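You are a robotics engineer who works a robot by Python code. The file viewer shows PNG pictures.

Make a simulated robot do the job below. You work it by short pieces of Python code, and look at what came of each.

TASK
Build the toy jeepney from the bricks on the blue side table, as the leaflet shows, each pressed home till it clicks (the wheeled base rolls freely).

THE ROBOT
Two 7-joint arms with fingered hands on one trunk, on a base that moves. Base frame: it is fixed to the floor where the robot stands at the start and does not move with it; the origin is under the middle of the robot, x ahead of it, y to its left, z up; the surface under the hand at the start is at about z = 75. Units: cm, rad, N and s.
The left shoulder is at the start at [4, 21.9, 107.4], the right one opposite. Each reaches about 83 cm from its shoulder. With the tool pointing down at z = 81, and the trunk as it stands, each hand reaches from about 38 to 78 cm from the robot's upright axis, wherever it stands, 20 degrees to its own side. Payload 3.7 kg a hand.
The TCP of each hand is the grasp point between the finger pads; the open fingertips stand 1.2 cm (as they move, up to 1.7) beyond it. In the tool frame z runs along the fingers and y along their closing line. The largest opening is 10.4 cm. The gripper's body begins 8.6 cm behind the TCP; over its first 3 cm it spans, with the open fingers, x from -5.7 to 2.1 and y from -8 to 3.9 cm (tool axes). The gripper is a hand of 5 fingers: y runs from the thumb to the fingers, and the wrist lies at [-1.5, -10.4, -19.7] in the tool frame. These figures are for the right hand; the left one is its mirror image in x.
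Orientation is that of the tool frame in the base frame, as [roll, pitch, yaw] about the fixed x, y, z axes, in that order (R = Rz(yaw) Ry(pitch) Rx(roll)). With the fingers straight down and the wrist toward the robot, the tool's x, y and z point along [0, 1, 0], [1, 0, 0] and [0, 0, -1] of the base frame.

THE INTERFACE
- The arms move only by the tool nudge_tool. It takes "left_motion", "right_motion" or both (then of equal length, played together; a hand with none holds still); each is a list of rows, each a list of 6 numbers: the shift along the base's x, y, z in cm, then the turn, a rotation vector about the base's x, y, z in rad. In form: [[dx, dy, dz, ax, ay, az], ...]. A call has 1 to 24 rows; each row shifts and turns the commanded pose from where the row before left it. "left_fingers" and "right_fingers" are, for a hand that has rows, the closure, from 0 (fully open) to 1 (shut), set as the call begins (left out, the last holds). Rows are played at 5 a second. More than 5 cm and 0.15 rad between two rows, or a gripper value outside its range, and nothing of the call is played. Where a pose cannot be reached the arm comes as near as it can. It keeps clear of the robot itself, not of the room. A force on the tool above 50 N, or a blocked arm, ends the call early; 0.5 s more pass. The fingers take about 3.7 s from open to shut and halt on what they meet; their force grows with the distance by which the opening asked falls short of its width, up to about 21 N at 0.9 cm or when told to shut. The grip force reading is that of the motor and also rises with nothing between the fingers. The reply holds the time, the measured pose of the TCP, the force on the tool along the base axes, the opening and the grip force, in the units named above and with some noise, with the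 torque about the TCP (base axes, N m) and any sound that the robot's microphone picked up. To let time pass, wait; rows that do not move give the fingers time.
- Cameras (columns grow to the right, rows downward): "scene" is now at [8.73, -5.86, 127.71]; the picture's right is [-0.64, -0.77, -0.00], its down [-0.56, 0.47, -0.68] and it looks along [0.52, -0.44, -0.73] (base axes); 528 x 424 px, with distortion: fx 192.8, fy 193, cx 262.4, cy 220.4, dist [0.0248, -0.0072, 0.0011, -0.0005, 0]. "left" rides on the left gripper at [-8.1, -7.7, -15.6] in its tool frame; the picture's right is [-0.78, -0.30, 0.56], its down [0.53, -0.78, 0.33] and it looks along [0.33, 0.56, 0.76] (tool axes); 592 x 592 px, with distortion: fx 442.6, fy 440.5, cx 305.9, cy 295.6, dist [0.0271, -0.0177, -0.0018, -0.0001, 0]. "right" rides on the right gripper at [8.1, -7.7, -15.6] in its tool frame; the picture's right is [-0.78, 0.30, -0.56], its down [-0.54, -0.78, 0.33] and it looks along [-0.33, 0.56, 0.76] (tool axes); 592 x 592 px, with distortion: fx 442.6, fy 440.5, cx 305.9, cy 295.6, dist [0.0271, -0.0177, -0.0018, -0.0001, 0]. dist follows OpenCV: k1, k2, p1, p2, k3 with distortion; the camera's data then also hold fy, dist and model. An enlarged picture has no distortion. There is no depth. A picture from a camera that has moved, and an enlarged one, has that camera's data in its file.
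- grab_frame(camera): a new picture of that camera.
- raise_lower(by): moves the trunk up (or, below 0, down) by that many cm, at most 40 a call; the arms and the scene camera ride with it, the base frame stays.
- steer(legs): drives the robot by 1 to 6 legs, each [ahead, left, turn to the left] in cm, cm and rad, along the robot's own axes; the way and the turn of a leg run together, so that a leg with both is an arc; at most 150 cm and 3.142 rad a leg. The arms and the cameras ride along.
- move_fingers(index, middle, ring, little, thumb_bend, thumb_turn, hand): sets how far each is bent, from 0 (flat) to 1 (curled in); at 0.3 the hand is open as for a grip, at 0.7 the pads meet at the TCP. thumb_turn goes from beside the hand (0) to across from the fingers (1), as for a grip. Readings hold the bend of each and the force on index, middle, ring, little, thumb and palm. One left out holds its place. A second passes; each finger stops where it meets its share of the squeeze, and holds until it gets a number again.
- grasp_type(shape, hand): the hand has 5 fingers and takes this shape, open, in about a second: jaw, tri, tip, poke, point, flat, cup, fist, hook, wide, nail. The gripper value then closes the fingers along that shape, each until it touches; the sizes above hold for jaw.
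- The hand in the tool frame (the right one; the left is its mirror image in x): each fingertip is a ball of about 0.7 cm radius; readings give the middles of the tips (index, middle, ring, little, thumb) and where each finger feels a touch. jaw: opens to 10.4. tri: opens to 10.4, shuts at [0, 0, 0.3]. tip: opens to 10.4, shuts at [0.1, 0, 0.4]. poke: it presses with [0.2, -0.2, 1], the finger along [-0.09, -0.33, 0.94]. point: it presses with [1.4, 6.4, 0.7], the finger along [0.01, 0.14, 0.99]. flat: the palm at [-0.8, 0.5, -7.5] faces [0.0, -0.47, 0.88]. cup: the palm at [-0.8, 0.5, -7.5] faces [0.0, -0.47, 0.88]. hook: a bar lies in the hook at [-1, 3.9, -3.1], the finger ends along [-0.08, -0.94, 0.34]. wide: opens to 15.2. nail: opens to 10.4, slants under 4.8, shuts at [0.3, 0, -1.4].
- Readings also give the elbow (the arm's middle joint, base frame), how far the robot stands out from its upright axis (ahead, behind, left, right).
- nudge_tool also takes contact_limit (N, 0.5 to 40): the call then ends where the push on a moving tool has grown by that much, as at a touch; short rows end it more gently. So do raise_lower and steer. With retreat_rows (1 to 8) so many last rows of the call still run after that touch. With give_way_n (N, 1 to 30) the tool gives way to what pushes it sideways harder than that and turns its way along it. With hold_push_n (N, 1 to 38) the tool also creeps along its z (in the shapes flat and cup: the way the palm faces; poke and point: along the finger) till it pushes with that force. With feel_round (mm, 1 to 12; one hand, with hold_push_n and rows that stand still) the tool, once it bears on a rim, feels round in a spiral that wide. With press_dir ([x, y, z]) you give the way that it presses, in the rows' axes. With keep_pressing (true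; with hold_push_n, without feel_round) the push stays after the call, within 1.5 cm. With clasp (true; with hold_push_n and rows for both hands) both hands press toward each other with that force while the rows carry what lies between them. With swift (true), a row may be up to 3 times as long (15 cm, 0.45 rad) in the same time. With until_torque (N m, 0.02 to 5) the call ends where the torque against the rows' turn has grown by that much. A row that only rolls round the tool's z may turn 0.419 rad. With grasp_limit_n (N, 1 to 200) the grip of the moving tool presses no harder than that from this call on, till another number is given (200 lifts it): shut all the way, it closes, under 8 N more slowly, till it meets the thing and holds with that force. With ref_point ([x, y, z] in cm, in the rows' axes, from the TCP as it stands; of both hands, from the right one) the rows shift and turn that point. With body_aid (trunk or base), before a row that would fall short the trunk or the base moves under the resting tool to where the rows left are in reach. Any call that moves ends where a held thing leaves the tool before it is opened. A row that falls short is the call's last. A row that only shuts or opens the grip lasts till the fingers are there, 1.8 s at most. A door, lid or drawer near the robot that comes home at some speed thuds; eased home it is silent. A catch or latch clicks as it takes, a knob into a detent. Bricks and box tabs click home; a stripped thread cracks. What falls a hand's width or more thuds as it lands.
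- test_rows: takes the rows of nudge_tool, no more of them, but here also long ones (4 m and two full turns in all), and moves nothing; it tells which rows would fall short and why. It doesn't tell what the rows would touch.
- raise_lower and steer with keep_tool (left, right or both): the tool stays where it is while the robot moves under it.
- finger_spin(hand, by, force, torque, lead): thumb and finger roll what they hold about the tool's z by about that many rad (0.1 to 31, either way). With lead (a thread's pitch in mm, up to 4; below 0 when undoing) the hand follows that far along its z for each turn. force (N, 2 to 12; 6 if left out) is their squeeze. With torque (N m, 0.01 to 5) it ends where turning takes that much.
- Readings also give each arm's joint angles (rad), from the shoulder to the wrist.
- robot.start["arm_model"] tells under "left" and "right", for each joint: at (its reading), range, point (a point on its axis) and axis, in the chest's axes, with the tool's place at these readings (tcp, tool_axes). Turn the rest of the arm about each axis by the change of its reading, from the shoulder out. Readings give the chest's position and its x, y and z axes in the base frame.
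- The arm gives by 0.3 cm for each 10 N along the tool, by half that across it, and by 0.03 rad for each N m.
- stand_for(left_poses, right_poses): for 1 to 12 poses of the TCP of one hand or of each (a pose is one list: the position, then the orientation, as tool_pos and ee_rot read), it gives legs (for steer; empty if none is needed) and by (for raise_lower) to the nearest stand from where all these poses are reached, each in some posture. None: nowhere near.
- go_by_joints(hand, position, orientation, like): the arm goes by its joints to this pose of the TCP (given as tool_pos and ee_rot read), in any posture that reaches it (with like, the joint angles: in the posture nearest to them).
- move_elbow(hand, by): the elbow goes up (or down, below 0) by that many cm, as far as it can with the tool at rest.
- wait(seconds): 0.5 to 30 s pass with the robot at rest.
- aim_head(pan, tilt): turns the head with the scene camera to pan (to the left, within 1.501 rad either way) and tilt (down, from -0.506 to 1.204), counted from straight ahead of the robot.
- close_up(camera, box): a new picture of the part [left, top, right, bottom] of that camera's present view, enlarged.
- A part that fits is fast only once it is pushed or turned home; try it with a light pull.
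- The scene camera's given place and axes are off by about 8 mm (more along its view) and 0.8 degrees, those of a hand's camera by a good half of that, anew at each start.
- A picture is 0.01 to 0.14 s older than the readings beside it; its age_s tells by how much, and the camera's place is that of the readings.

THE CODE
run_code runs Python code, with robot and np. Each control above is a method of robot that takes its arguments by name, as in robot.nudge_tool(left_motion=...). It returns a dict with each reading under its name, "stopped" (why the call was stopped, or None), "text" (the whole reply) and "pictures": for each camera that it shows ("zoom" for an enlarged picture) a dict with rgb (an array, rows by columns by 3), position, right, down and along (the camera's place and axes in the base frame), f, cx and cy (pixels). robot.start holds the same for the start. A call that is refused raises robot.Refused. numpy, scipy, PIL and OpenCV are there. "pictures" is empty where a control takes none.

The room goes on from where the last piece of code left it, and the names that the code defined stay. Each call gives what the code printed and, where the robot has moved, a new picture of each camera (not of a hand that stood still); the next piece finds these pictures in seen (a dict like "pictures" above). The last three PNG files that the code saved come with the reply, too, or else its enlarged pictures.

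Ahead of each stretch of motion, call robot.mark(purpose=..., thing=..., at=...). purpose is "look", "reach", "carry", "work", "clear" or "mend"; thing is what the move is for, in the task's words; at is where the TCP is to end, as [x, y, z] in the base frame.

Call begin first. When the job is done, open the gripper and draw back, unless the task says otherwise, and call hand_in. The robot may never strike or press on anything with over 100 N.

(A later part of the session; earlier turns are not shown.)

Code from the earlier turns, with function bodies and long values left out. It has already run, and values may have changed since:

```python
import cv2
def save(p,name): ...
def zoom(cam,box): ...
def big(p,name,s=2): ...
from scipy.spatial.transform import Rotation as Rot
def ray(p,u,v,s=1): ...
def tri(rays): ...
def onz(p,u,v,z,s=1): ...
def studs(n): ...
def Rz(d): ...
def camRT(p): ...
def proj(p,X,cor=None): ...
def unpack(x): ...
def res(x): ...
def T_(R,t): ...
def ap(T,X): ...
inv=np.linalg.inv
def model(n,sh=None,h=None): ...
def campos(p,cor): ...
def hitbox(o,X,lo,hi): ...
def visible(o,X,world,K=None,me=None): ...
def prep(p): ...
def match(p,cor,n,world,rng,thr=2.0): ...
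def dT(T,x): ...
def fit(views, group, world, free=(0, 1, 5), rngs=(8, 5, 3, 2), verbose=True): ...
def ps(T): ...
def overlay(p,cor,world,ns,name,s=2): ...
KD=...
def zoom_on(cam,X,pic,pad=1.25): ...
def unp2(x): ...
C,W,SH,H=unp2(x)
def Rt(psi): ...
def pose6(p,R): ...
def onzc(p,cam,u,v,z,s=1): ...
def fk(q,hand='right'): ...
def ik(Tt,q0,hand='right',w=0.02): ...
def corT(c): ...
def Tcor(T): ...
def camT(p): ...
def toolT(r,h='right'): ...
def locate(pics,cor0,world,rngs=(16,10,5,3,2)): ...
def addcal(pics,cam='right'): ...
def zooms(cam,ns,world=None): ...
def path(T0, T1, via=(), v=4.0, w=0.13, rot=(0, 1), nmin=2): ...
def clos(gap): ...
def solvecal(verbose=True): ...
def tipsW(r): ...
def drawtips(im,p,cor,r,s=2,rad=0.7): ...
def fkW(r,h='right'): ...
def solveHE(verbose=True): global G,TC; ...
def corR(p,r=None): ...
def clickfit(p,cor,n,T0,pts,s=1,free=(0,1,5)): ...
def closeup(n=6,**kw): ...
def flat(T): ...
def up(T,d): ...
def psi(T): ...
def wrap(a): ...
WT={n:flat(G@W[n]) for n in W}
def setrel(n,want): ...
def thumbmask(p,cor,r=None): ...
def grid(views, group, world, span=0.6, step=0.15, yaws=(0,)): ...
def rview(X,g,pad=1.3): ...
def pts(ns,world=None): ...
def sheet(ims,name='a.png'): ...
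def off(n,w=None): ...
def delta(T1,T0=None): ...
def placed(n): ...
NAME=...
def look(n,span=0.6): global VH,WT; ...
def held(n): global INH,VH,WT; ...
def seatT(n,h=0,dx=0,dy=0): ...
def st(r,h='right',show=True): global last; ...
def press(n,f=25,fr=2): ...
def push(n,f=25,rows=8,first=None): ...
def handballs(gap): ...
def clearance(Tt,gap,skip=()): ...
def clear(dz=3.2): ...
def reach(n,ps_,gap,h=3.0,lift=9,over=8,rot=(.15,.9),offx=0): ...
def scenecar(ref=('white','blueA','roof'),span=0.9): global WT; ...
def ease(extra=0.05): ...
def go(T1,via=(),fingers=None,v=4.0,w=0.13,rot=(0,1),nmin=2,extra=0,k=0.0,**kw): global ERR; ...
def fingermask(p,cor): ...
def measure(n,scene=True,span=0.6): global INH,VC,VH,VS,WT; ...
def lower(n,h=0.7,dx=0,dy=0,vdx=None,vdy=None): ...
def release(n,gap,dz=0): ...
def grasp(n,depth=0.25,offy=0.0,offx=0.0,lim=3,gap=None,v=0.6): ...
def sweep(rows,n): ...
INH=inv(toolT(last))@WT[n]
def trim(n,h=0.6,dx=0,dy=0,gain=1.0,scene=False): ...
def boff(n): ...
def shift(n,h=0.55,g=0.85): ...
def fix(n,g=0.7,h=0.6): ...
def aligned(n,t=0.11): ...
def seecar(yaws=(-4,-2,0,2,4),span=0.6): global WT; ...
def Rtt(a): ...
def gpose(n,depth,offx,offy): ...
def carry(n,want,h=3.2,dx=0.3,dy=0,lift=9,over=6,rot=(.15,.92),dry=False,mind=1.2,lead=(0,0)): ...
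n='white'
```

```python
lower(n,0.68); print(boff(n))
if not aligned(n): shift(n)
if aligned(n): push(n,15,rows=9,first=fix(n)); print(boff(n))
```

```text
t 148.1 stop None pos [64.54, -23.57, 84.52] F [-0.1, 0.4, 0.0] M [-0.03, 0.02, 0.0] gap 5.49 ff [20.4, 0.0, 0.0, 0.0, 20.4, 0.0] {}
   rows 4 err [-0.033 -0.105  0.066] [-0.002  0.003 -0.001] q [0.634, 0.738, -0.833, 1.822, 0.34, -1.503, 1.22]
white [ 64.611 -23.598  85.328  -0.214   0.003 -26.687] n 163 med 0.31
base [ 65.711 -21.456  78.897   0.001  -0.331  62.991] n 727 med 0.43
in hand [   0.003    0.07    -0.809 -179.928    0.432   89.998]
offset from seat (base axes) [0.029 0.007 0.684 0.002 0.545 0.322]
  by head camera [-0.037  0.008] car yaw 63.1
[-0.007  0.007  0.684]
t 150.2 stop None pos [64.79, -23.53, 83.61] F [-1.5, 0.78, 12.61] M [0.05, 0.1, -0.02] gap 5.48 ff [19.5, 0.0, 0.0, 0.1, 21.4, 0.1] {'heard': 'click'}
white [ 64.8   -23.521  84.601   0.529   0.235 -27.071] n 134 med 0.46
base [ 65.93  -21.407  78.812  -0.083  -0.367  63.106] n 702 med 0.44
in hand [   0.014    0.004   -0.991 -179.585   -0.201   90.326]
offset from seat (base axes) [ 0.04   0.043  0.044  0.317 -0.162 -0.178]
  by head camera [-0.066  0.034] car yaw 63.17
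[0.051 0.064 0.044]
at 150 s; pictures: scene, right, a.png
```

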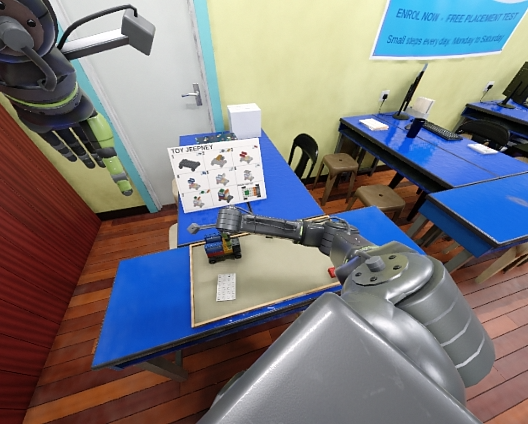

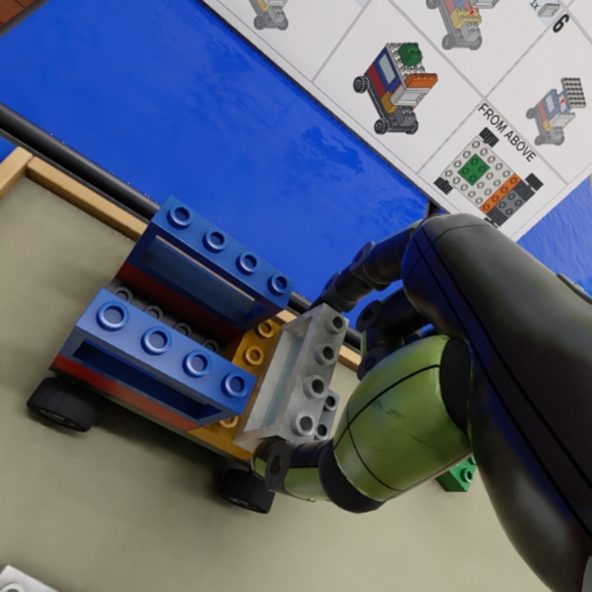

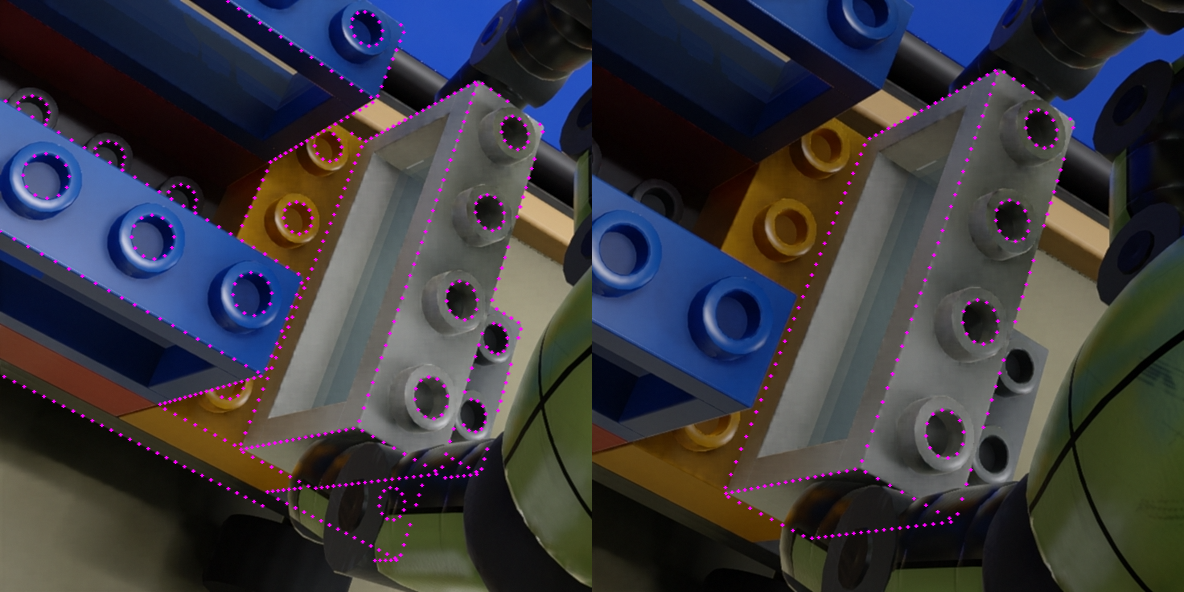

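```python
ease(0.05); measure(n,span=0.45,scene=False)
release('white',8.2)
n='roof'; a=ps(WT[n])[5]+90
Th=T_(Rt(a),WT[n][:3,3]+[0,0,3.4]); via=[toolT(last)[:3,3]+[0,0,8]]*2+[Th[:3,3]+[0,0,12]]
T=toolT(last)
for rw in path(T,Th,via,rot=(.15,.9)):
    T=dT(T,np.array(rw)); print(T[:3,3],clearance(T,8.2))
```

```text
t 151.1 stop None pos [64.59, -23.57, 83.75] F [-0.1, -0.6, -0.5] M [0.02, 0.03, -0.04] gap 5.47 ff [20.3, 0.0, 0.0, 0.1, 20.2, 0.0] {}
white [ 64.632 -23.597  84.573   0.109  -0.087 -26.859] n 172 med 0.29
base [ 65.738 -21.45   78.83   -0.057  -0.276  63.102] n 705 med 0.46
in hand [  -0.004    0.047   -0.823 -179.948    0.293   90.056]
offset from seat (base axes) [ 0.013  0.009 -0.006 -0.03   0.167  0.04 ]
  by head camera [0.004 0.026] car yaw 63.16
t 152.5 stop None pos [64.63, -23.5, 83.93] F [-0.28, 0.07, -0.27] M [0.0, -0.02, -0.01] gap 8.63 ff [0.0, 0.0, 0.1, 0.0, 0.1, 0.1] {}
[ 64.63  -23.5    84.272] {'blueA': 1.31, 'blueB': 2.08, 'white': 0.76}
[ 64.626 -23.496  85.297] {'blueA': 1.31, 'blueB': 2.09, 'white': 0.76}
[ 64.566 -23.446  87.003] {'blueA': 1.97, 'white': 1.59}
[ 64.298 -23.22   88.67 ] {}
[ 63.527 -22.57   90.018] {}
[ 62.316 -21.548  90.613] {}
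[ 61.013 -20.449  90.652] {}
[ 59.726 -19.364  90.372] {}
[ 58.48  -18.313  89.864] {}
[ 57.291 -17.31   89.159] {}
[ 56.18  -16.373  88.263] {}
[ 55.175 -15.525  87.175] {}
[ 54.312 -14.798  85.895] {}
[ 53.63  -14.222  84.441] {}
[ 53.156 -13.822  82.851] {}
[ 52.898 -13.605  81.178] {}
[ 52.842 -13.557  80.156] {}
[ 52.838 -13.554  79.814] {}
at 152 s; pictures: scene, right, a.png
```

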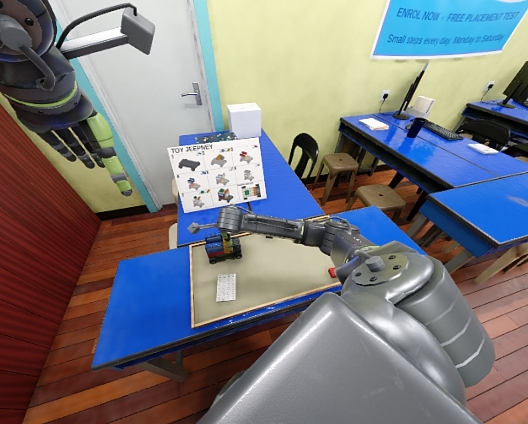

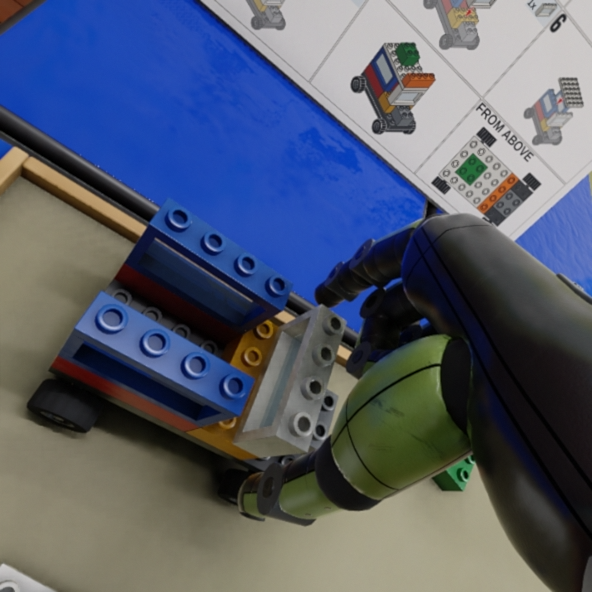

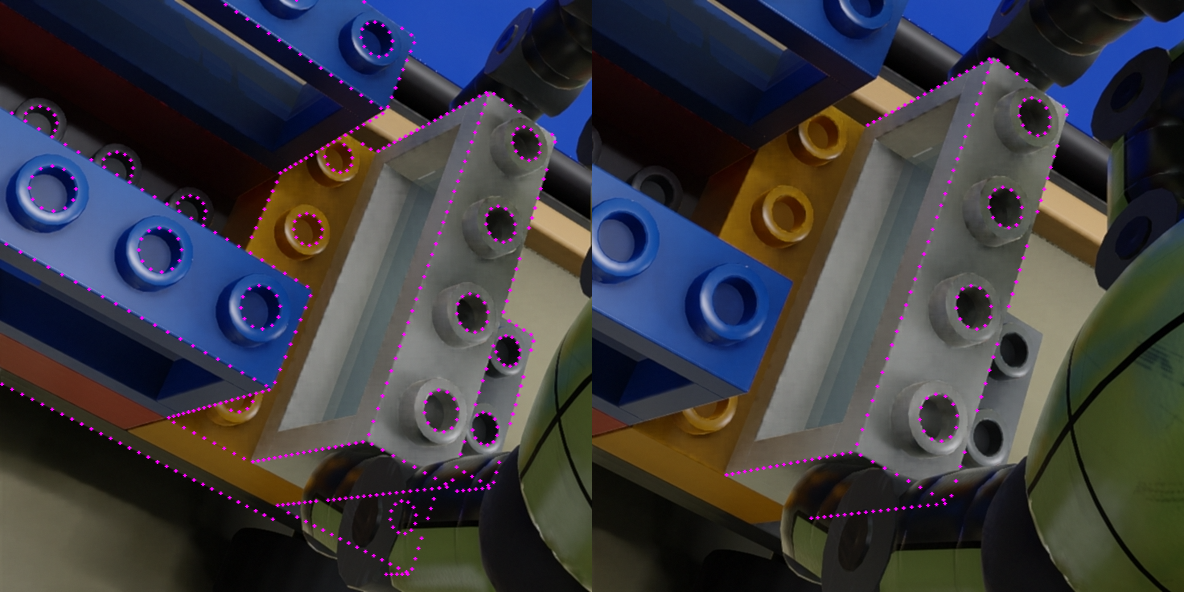

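```python
reach(n,a,8.2,h=3.4,lift=7,over=11,rot=(.12,.92))
st(robot.grasp_type(shape='tri',hand='right')); look(n); print(last['right_fingertips'])
```

```text
t 156.2 stop None pos [52.6, -13.66, 79.78] F [0.2, 0.2, -0.8] M [-0.02, 0.0, 0.0] gap 8.58 ff [0.0, 0.0, 0.0, 0.1, 0.0, 0.0] {}
   rows 17 err [-0.238 -0.106 -0.034] [-0.005  0.001 -0.   ] q [0.552, 0.969, -1.033, 1.972, 1.009, -0.812, -0.099]
roof [ 52.694 -13.633  76.303   0.      0.    -35.095] n 403 med 0.24
t 157.1 stop None pos [52.61, -13.66, 79.8] F [-0.2, -0.4, 0.3] M [-0.04, -0.01, 0.02] gap 9.69 ff [0.1, 0.0, 0.0, 0.1, 0.0, 0.0] {}
roof [ 52.691 -13.621  76.306   0.      0.    -35.125] n 419 med 0.26
[[0.82, 5.87, 0.27], [-0.92, 5.58, 0.42], [-2.47, -0.69, -5.59], [-3.63, -0.83, -6.26], [-0.03, -5.94, 0.11]]
at 159 s; pictures: scene, right, a.png
```

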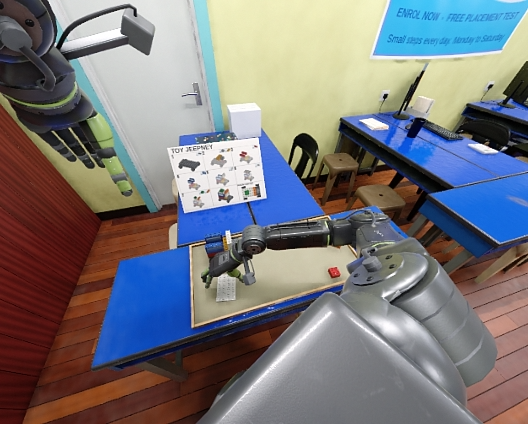

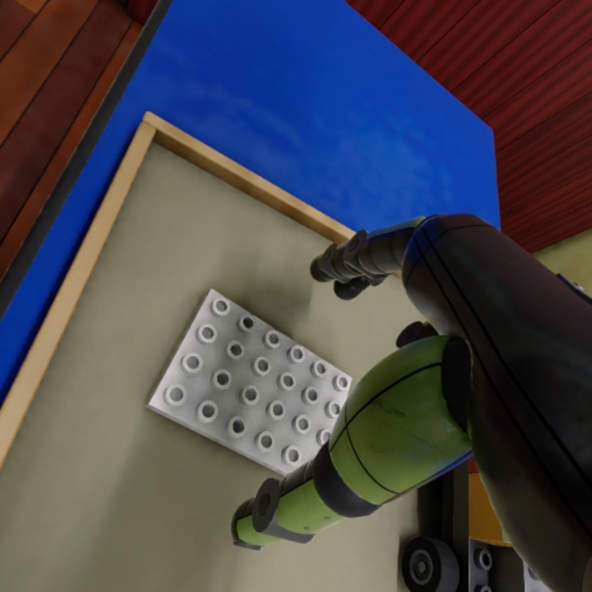

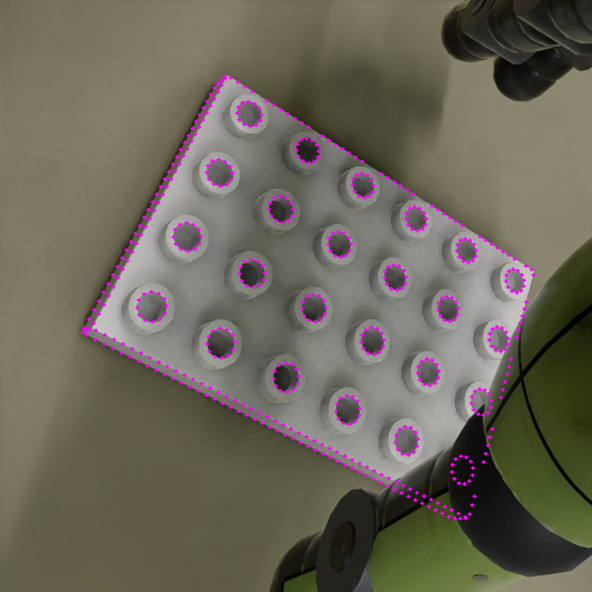

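```python
Tg=gpose(n,-0.25,0,0); Tg[:3,:3]=Tg[:3,:3]@Rot.from_euler('x',-0.012).as_matrix(); print(ap(Tg,[[0,3.7,.39],[0,-3.7,.3]]))
r=go(Tg,via=[Tg[:3,3]+[0,0,2.4]]*2,v=0.6,rot=(0,.5),contact_limit=4,fingers=clos(7.6),k=0.5)
print(r['right_fingertips'],r.get('right_touch')); look(n,0.45); print(ps(inv(toolT(last))@WT[n]))
```

```text
[[ 54.822 -10.591  76.211]
 [ 50.564 -16.644  76.212]]
t 163.2 stop stopped in row 8 (right hand): the force on the tool changed by as much as was asked; the commanded pose now lies on the row's line, as far along as the tool got pos [52.83, -13.34, 76.83] F [0.2, -0.5, 1.4] M [-0.02, 0.06, -0.01] gap 7.39 ff [0.1, 0.1, 0.0, 0.1, 0.8, 0.1] {}
   rows 8 err [0.139 0.281 0.274] [-0.001 -0.003  0.007] q [0.513, 0.937, -1.054, 1.894, 1.002, -0.731, -0.159]
[[0.93, 4.53, 0.39], [-0.93, 4.47, 0.36], [-2.49, -0.71, -5.53], [-3.63, -0.83, -6.26], [0.0, -4.73, 0.24]] [None, None, None, None, [0.38, -5.23, 1.09]]
roof [ 52.826 -13.488  76.299   0.      0.    -35.044] n 350 med 0.23
[  -0.08    -0.131    0.53   179.277   -0.168 -179.651]
at 163 s; pictures: scene, right, a.png
```

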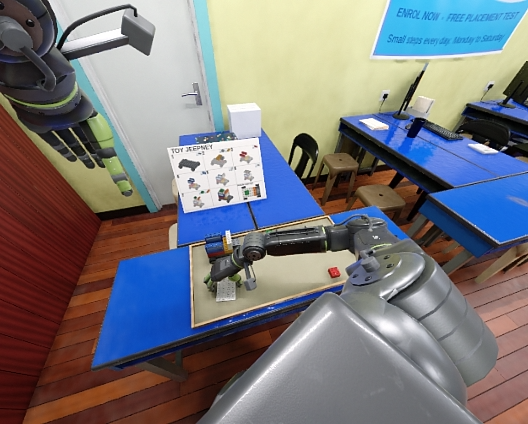

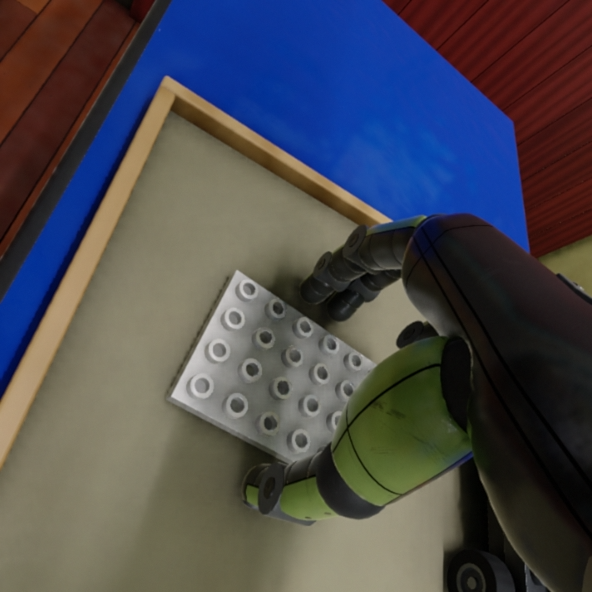

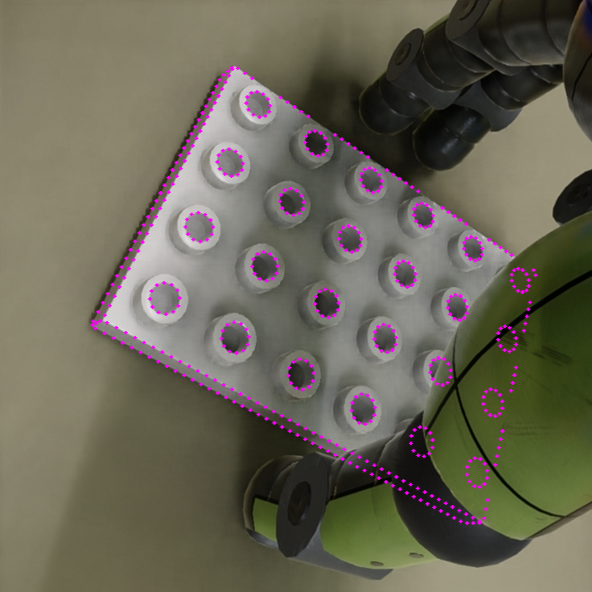

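```python
r=st(robot.nudge_tool(right_motion=[[0.]*6]*10,right_fingers=1.0,grasp_limit_n=8,hold_push_n=5))
print(r['right_grip_force'],r['right_contact_force'],r['right_fingertips'],r.get('right_touch')); held(n)
```

```text
t 166.5 stop None pos [52.72, -13.4, 76.83] F [-1.11, -1.02, 5.39] M [-0.04, 0.04, -0.04] gap 5.7 ff [2.1, 2.2, 0.0, 0.1, 7.5, 0.1] {}
4.9 [-1.4, -0.4, 5.3] [[0.89, 3.32, 0.47], [-0.92, 3.28, 0.43], [-2.5, -0.65, -6.07], [-3.61, -0.54, -6.72], [-0.05, -4.07, 0.27]] [[0.92, 2.75, 0.57], [-0.92, 2.9, 0.62], None, None, [0.04, -3.7, 0.63]]
roof [ 52.584 -13.78   76.221   0.202   0.004 -34.179] n 320 med 0.16
in hand [ -0.103  -0.397   0.604 179.483  -0.182 179.484]
at 167 s; pictures: scene, right, a.png
```

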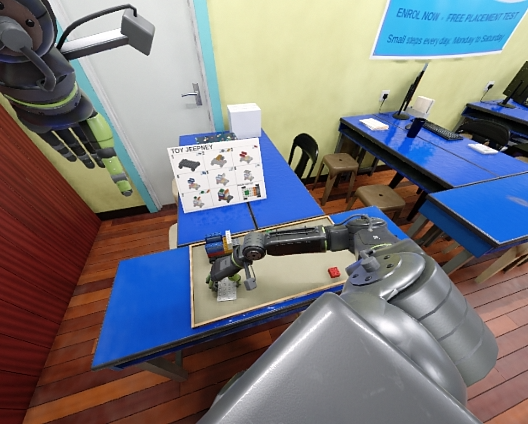

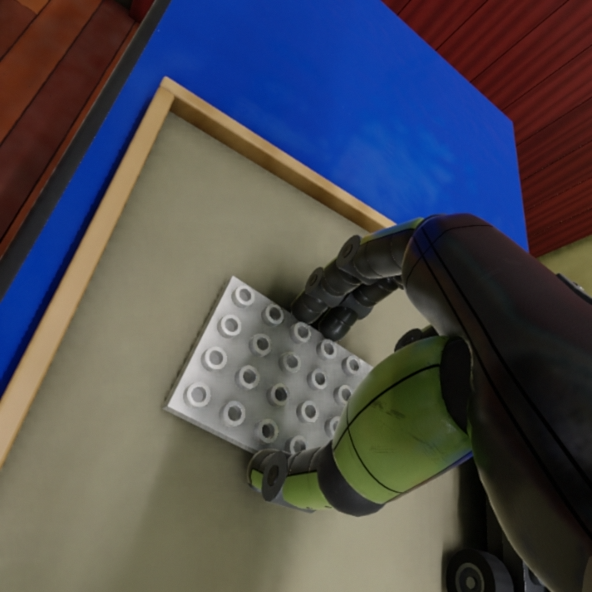

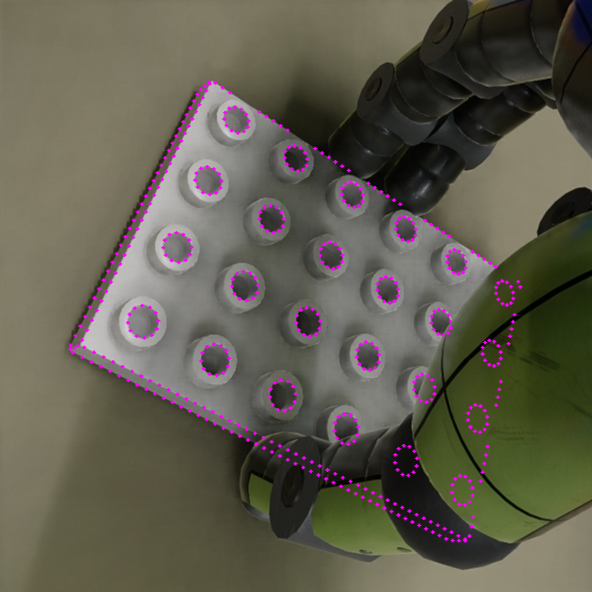

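```python
robot.mark(purpose='carry',thing=NAME[n],at=setrel(n,-27)[:3,3].tolist())
r=st(robot.nudge_tool(right_motion=[[0,0,0.3,0,0,0],[0,0,0.5,0,0,0],[0,0,0.5,0,0,0]]))
print(r['right_grip_force'],r['right_fingertips'],r.get('right_touch')); WT[n]=toolT(last)@INH; held(n)
```

```text
t 167.7 stop stopped in row 3 (right hand): the held thing left the tool; the commanded pose is now the measured one pos [52.55, -13.37, 78.06] F [0.0, 0.2, 0.0] M [-0.01, 0.03, 0.02] gap 3.49 ff [0.0, 0.0, 0.0, 0.1, 0.0, 0.0] {}
0.0 [[0.92, 2.16, 0.38], [-0.9, 2.31, 0.32], [-2.48, -0.62, -6.03], [-3.63, -0.73, -6.62], [0.06, -2.62, 0.24]] None
roof [ 52.514 -13.678  76.318   0.284   0.22  -34.985] n 296 med 0.2
in hand [  -0.145   -0.298    1.738  179.505   -0.216 -179.71 ]
at 169 s; pictures: scene, right, a.png
```

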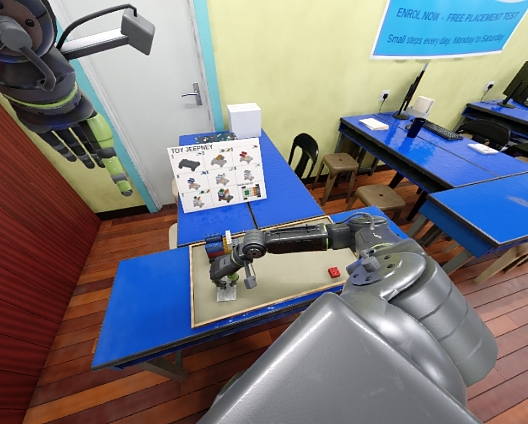

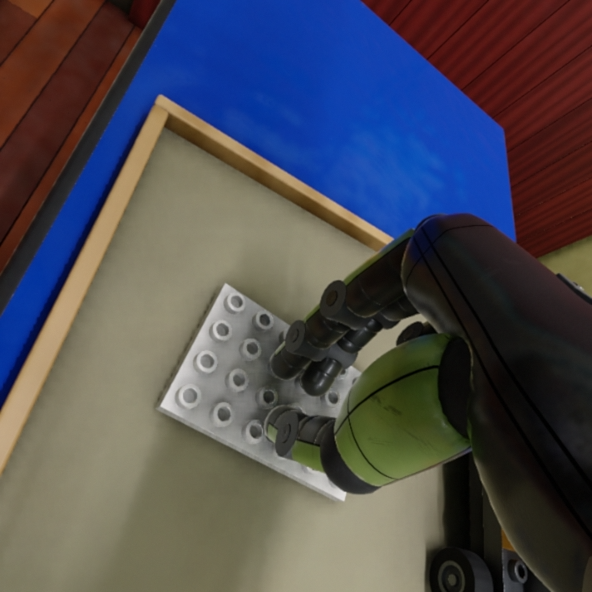

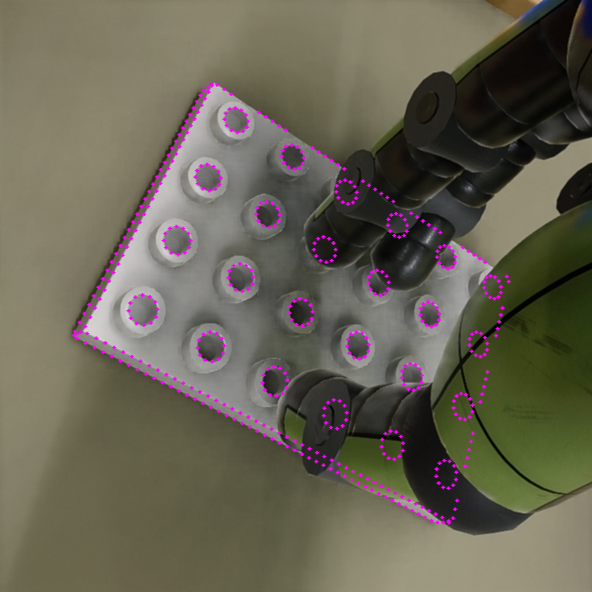

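```python
def toolray(u,v):
    fx,fy,cx,cy,dist,_,_=KD['right']; q=cv2.undistortPoints(np.array([[[u,v]]],float),np.array([[fx,0,cx],[0,fy,cy],[0,0,1]]),np.array(dist))[0,0]
    return TC[:3,3],TC[:3,:3]@[*q,1]
def onx(u,v,x):
    o,d=toolray(u,v); return o+d*(x-o[0])/d[0]
for x in (0.8,0.95):
  for tip,q in [((-5.95,.2),(266,495)),((-4.73,.24),(269,487)),((-4.07,.27),(273,474)),((-3.46,.39),(277,465)),((-2.62,.24),(286,434)),((-1.4,.31),(292,412))]:
    J=onx(*q,x); d=np.array(tip)-J[1:]; print('thumb',x,tip,J,np.linalg.norm(d).round(2),'inward',np.degrees(np.arctan2(d[0],d[1])).round(1))
g=robot.grab_frame(camera='scene')['pictures']['scene']
ps_=zoom_on('scene',np.r_[tipsW(last),pts(['roof'])],g,1.1); big(ps_,'a.png',2)
gl=robot.grab_frame(camera='left')['pictures']['left']; save(gl,'b.png')
big(zoom('right',[240,260,420,490]),'c.png',2)
```

```text
thumb 0.8 (-5.95, 0.2) [ 0.8   -5.337 -1.656] 1.95 inward -18.3
thumb 0.8 (-4.73, 0.24) [ 0.8   -5.075 -1.678] 1.95 inward 10.2
thumb 0.8 (-4.07, 0.27) [ 0.8   -4.638 -1.653] 2.01 inward 16.5
thumb 0.8 (-3.46, 0.39) [ 0.8   -4.33  -1.722] 2.28 inward 22.4
thumb 0.8 (-2.62, 0.24) [ 0.8   -3.193 -1.623] 1.95 inward 17.1
thumb 0.8 (-1.4, 0.31) [ 0.8   -2.314 -1.517] 2.04 inward 26.6
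thumb 0.95 (-5.95, 0.2) [ 0.95  -5.391 -1.939] 2.21 inward -14.6
thumb 0.95 (-4.73, 0.24) [ 0.95  -5.135 -1.96 ] 2.24 inward 10.4
thumb 0.95 (-4.07, 0.27) [ 0.95  -4.707 -1.936] 2.3 inward 16.1
thumb 0.95 (-3.46, 0.39) [ 0.95  -4.405 -2.003] 2.57 inward 21.5
thumb 0.95 (-2.62, 0.24) [ 0.95  -3.291 -1.907] 2.25 inward 17.4
thumb 0.95 (-1.4, 0.31) [ 0.95  -2.429 -1.803] 2.35 inward 26.0
at 169 s; pictures: a.png, b.png, c.png
```

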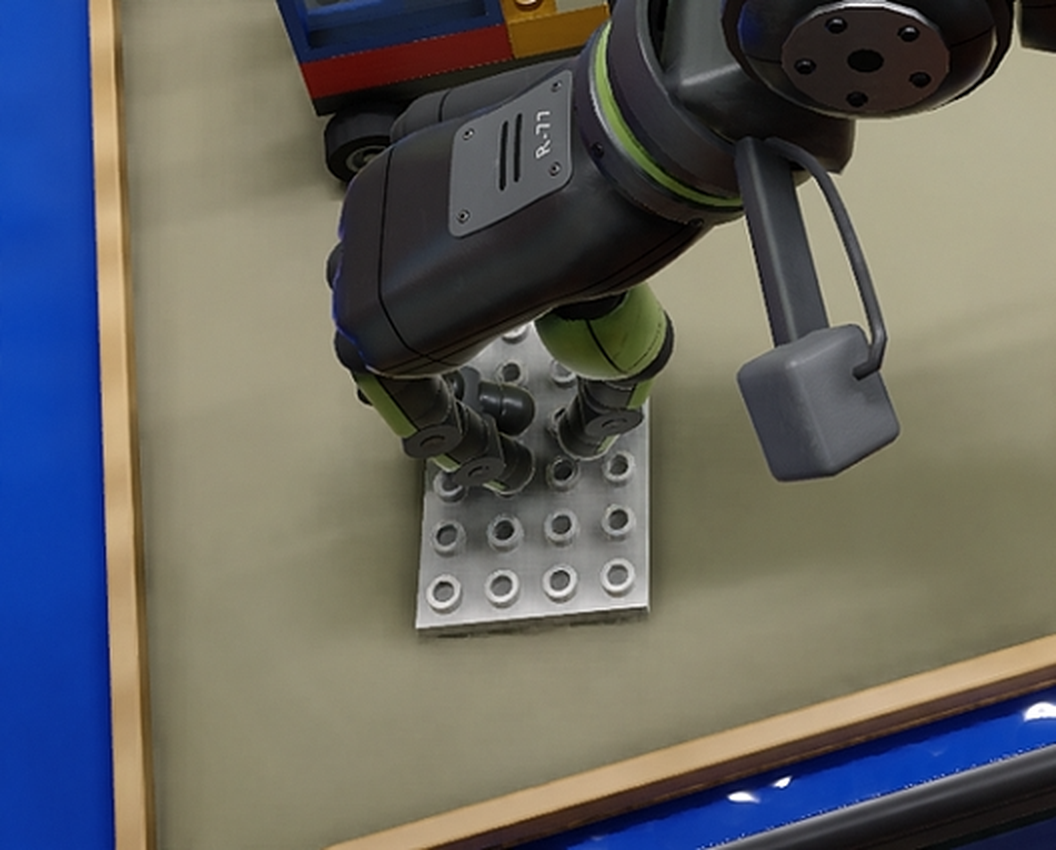

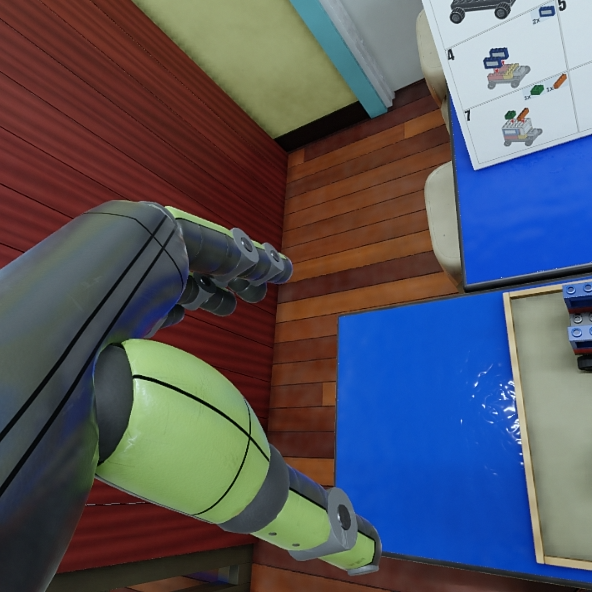

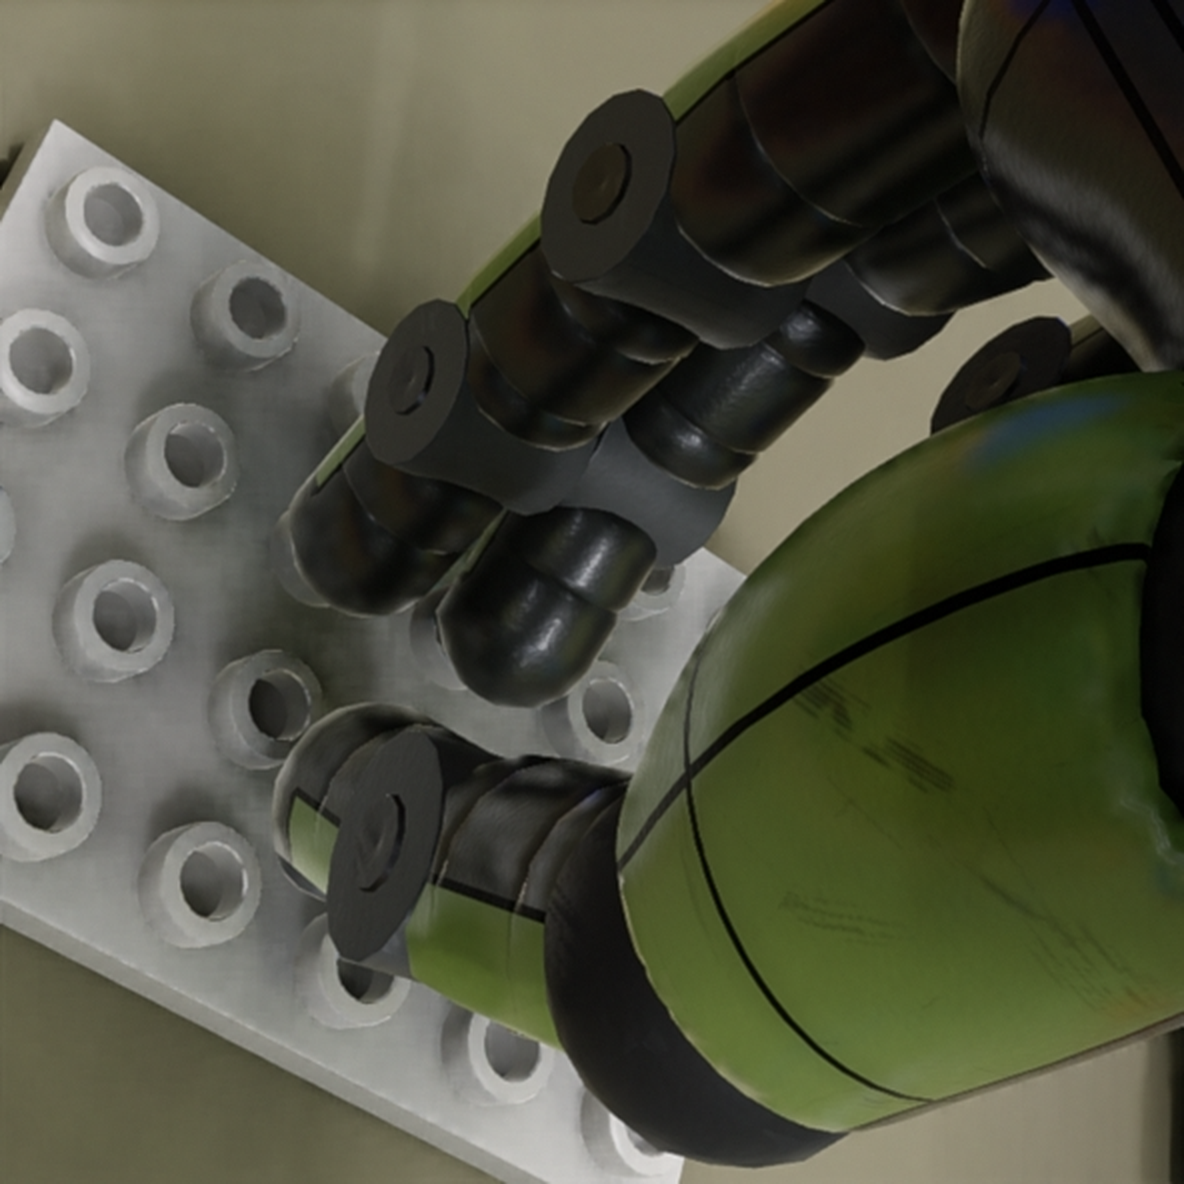

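```python
zl=zoom('left',[205,200,315,310]); save(zl,'a.png')
TL=inv(toolT(last,'left'))@camT(gl)@corT(C['left'])
def onxl(u,v,x):
    fx,fy,cx,cy,dist,_,_=KD['left']; q=cv2.undistortPoints(np.array([[[u,v]]],float),np.array([[fx,0,cx],[0,fy,cy],[0,0,1]]),np.array(dist))[0,0]
    o,d=TL[:3,3],TL[:3,:3]@[*q,1]; return o+d*(x-o[0])/d[0]
for x in(-1.3,-1.5,-1.7): print('left open DIP',onxl(274,256,x),'PIP',onxl(244,244,x-.2))
print('left tip',onxl(281,268,-.57))
for x in (1.6,1.75,1.9):
  for tip,q in [((5.87,.27),(325,251)),((4.53,.39),(322,262)),((3.32,.47),(314,279)),((2.16,.38),(294,335))]:
    J=onx(*q,x); d=np.array(tip)-J[1:]; print('index',x,tip,J,np.linalg.norm(d).round(2),'inward',np.degrees(np.arctan2(-d[0],d[1])).round(1))
Tg=T_(Rt(-35),WT[n][:3,3]+[0,0,.4]); print(clearance(Tg,10.4,[n]),clearance(Tg,11.4,[n]))
print(robot.test_rows(right_motion=path(toolT(last),up(Tg,2),[toolT(last)[:3,3]+[0,0,4]])+[[0,0,-2.3,0,0,0]])['text'])
```

```text
left open DIP [-1.3    5.513 -1.152] PIP [-1.5    4.617 -3.688]
left open DIP [-1.5    5.136 -1.56 ] PIP [-1.7    4.256 -4.031]
left open DIP [-1.7    4.759 -1.967] PIP [-1.9    3.895 -4.373]
left tip [-0.57   6.232  0.616]
index 1.6 (5.87, 0.27) [ 1.6    5.819 -0.941] 1.21 inward -2.4
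index 1.6 (4.53, 0.39) [ 1.6    5.028 -1.062] 1.54 inward 18.9
index 1.6 (3.32, 0.47) [ 1.6    4.048 -0.891] 1.54 inward 28.1
index 1.6 (2.16, 0.38) [ 1.6    0.876 -0.997] 1.88 inward -43.0
index 1.75 (5.87, 0.27) [ 1.75   5.509 -1.273] 1.59 inward -13.2
index 1.75 (4.53, 0.39) [ 1.75   4.736 -1.392] 1.79 inward 6.6
index 1.75 (3.32, 0.47) [ 1.75   3.777 -1.225] 1.76 inward 15.1
index 1.75 (2.16, 0.38) [ 1.75   0.676 -1.329] 2.26 inward -41.0
index 1.9 (5.87, 0.27) [ 1.9    5.199 -1.606] 1.99 inward -19.7
index 1.9 (4.53, 0.39) [ 1.9    4.443 -1.722] 2.11 inward -2.4
index 1.9 (3.32, 0.47) [ 1.9    3.506 -1.559] 2.04 inward 5.2
index 1.9 (2.16, 0.38) [ 1.9    0.476 -1.66 ] 2.65 inward -39.5
{} {}
every row is in reach
right fingertips at the last pose, as now bent (base frame): [[53.3, -13.2, 76.0], [52.3, -14.6, 76.0], [50.6, -15.4, 82.0], [49.9, -16.2, 82.6], [51.2, -12.8, 76.1]]
at 169 s; pictures: scene, a.png
```

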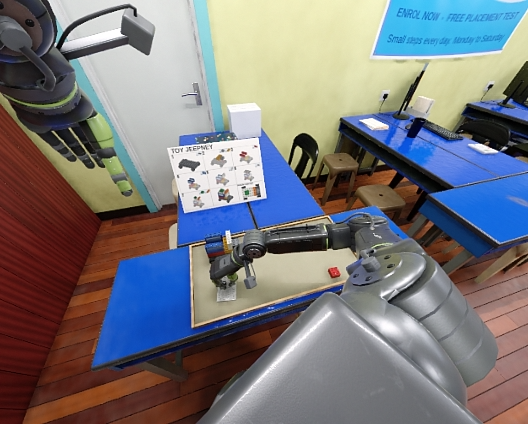

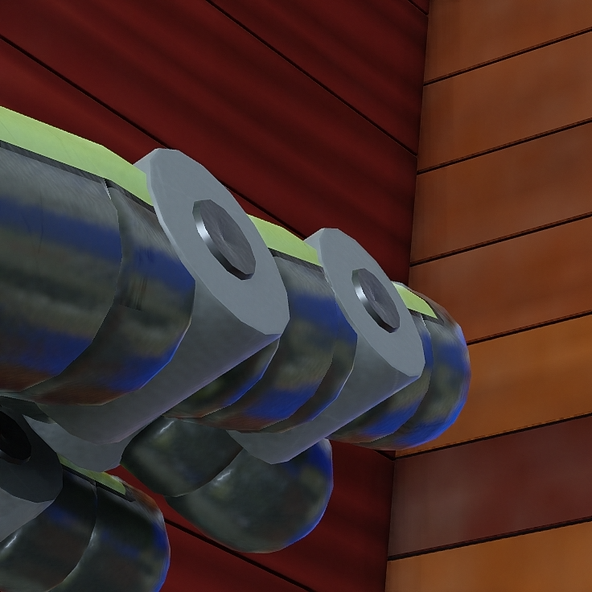

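```python
robot.mark(purpose='mend',thing=NAME[n],at=(WT[n][:3,3]+[0,0,.45]).tolist())
WT[n]=flat(WT[n])
Th=T_(Rt(ps(WT[n])[5]),WT[n][:3,3]+[0,0,2.2]); d=delta(Th); N=15
sp=np.minimum(1,np.minimum(np.arange(N)+.5,N-np.arange(N)-.5)/2.5); sp/=sp.sum()
zz=np.diff(np.r_[0,[0.6,1.1,1.4,1.5,1.5,1.5,1.5,1.5,1.45,1.35,1.2,1.0,0.8,0.6],d[2]])
rows=[[d[0]*s_,d[1]*s_,z_,*(d[3:]*s_)] for s_,z_ in zip(sp,zz)]
r=st(robot.nudge_tool(right_motion=np.array(rows).tolist(),right_fingers=0.0,grasp_limit_n=200)); ERR=toolT(r)[:3,3]-Th[:3,3]
print(r['right_fingertips'],r['right_joint angles'],ERR); look(n); print(ps(inv(toolT(last))@WT[n]))
```

```text
t 172.8 stop None pos [52.66, -13.71, 78.51] F [-1.0, -0.1, -0.6] M [0.05, 0.03, -0.01] gap 10.3 ff [0.1, 0.0, 0.0, 0.1, 0.0, 0.0] {}
[[0.92, 5.48, 0.41], [-0.91, 5.99, 0.43], [-2.53, -0.65, -5.61], [-3.61, -0.8, -6.24], [0.02, -5.97, 0.24]] [0.206, 0.415, -0.764, 2.035, -0.194, -1.766, 1.339] [ 0.146 -0.032 -0.008]
roof [ 52.603 -13.73   76.344   0.      0.    -35.072] n 416 med 0.15
[  -0.04    -0.025    2.167 -179.77     0.263   90.076]
at 173 s; pictures: scene, right, a.png
```

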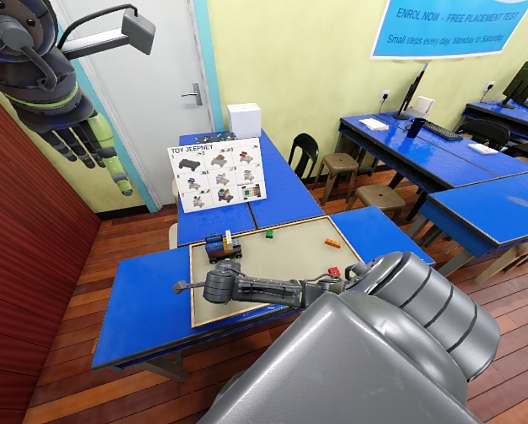

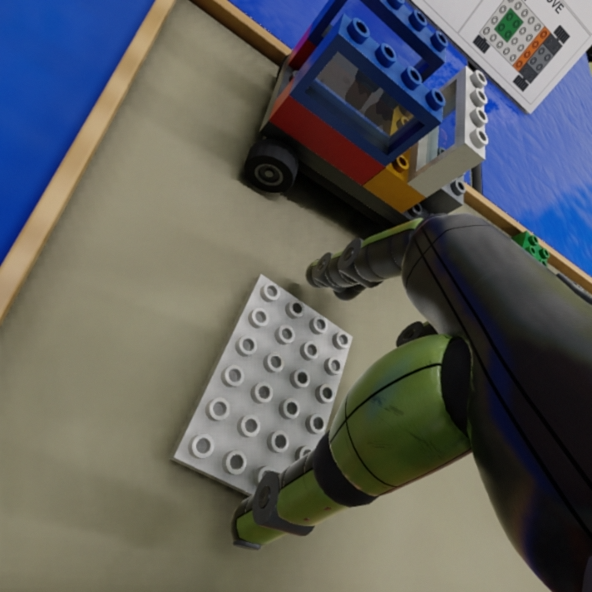

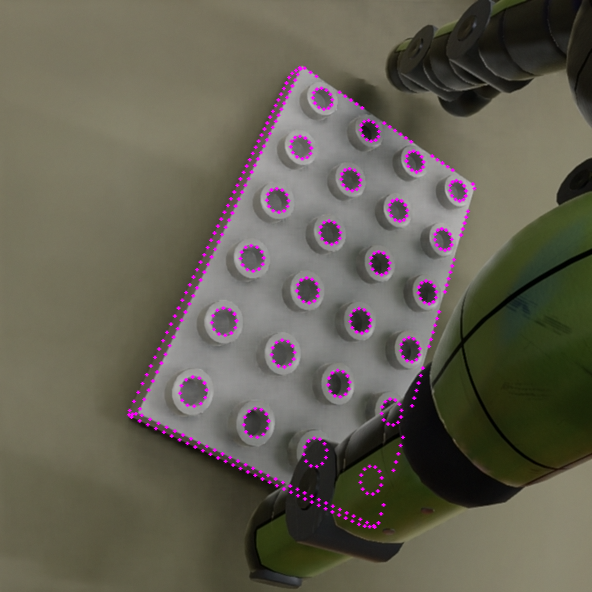

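```python
Tg=gpose(n,-0.15,0,0.2); Tg[:3,:3]=Tg[:3,:3]@Rot.from_euler('x',-0.012).as_matrix()
r=go(Tg,via=[Tg[:3,3]+[0,0,1.9]]*2,v=0.4,rot=(0,.5),contact_limit=5,k=0.3)
print(r['right_fingertips'],r.get('right_touch')); held(n)
```

```text
t 174.9 stop None pos [52.83, -13.71, 76.66] F [-1.2, 1.3, 5.3] M [-0.14, -0.13, 0.0] gap 10.26 ff [0.1, 4.1, 0.0, 0.0, 0.8, 0.0] {}
   rows 8 err [0.063 0.134 0.166] [-0.004 -0.01   0.001] q [0.195, 0.424, -0.801, 1.984, -0.229, -1.703, 1.388]
[[0.92, 5.48, 0.41], [-0.91, 5.99, 0.43], [-2.53, -0.65, -5.61], [-3.61, -0.8, -6.24], [0.02, -5.97, 0.24]] [None, [-1.03, 6.15, 1.1], None, None, [0.04, -5.98, 0.87]]
roof [ 52.572 -13.724  76.258   0.047  -0.056 -34.984] n 372 med 0.17
in hand [ -0.16   -0.212   0.397 179.933  -1.239  89.988]
at 175 s; pictures: scene, right, a.png
```

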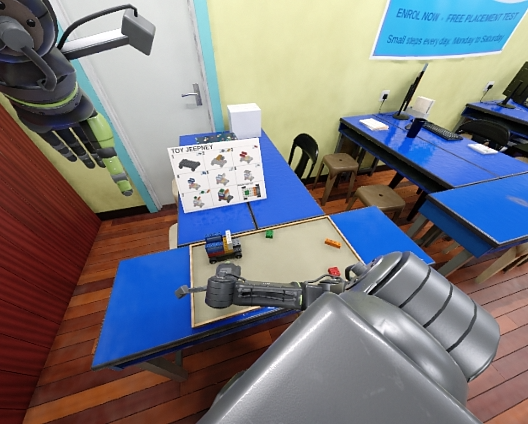

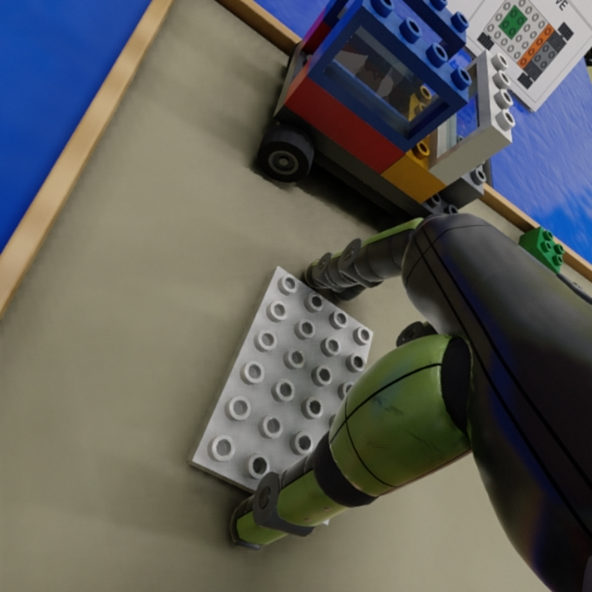

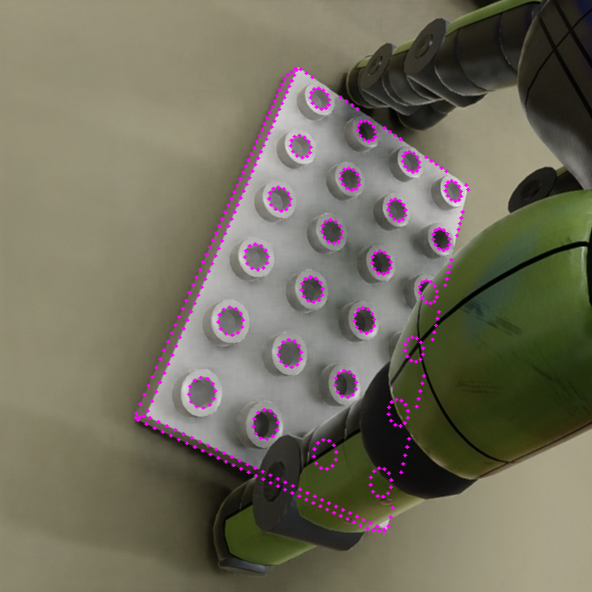

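```python
r=st(robot.nudge_tool(right_motion=[[0.]*6]*8,right_fingers=clos(8.4),grasp_limit_n=5,hold_push_n=6))
print(r['right_grip_force'],r['right_contact_force'],r['right_fingertips'],r.get('right_touch')); held(n)
def tipsrel(): print('tips in brick frame',ap(inv(INH),np.array(last['right_fingertips'])[[0,1,4]]).round(2).tolist())
tipsrel()
```

```text
t 177.4 stop None pos [52.82, -13.61, 76.57] F [-0.52, 0.06, 6.19] M [-0.04, 0.06, 0.02] gap 9.27 ff [2.6, 4.0, 0.0, 0.0, 7.0, 0.0] {}
5.0 [0.1, -0.1, 7.2] [[0.89, 5.25, 0.53], [-0.87, 5.4, 0.44], [-2.49, -0.51, -6.41], [-3.63, -0.71, -6.89], [-0.14, -5.34, 0.29]] [[0.89, 4.78, 0.46], [-1.1, 5.48, 1.03], None, None, [0.05, -5.28, 0.59]]
roof [ 52.745 -13.77   76.139   0.328   0.057 -34.19 ] n 368 med 0.19
in hand [  -0.175    0.021    0.431 -179.77    -1.296   89.194]
tips in brick frame [[5.24, 0.99, 0.02], [5.37, -0.77, 0.12], [-5.36, 0.11, 0.02]]
at 177 s; pictures: scene, right, a.png
```

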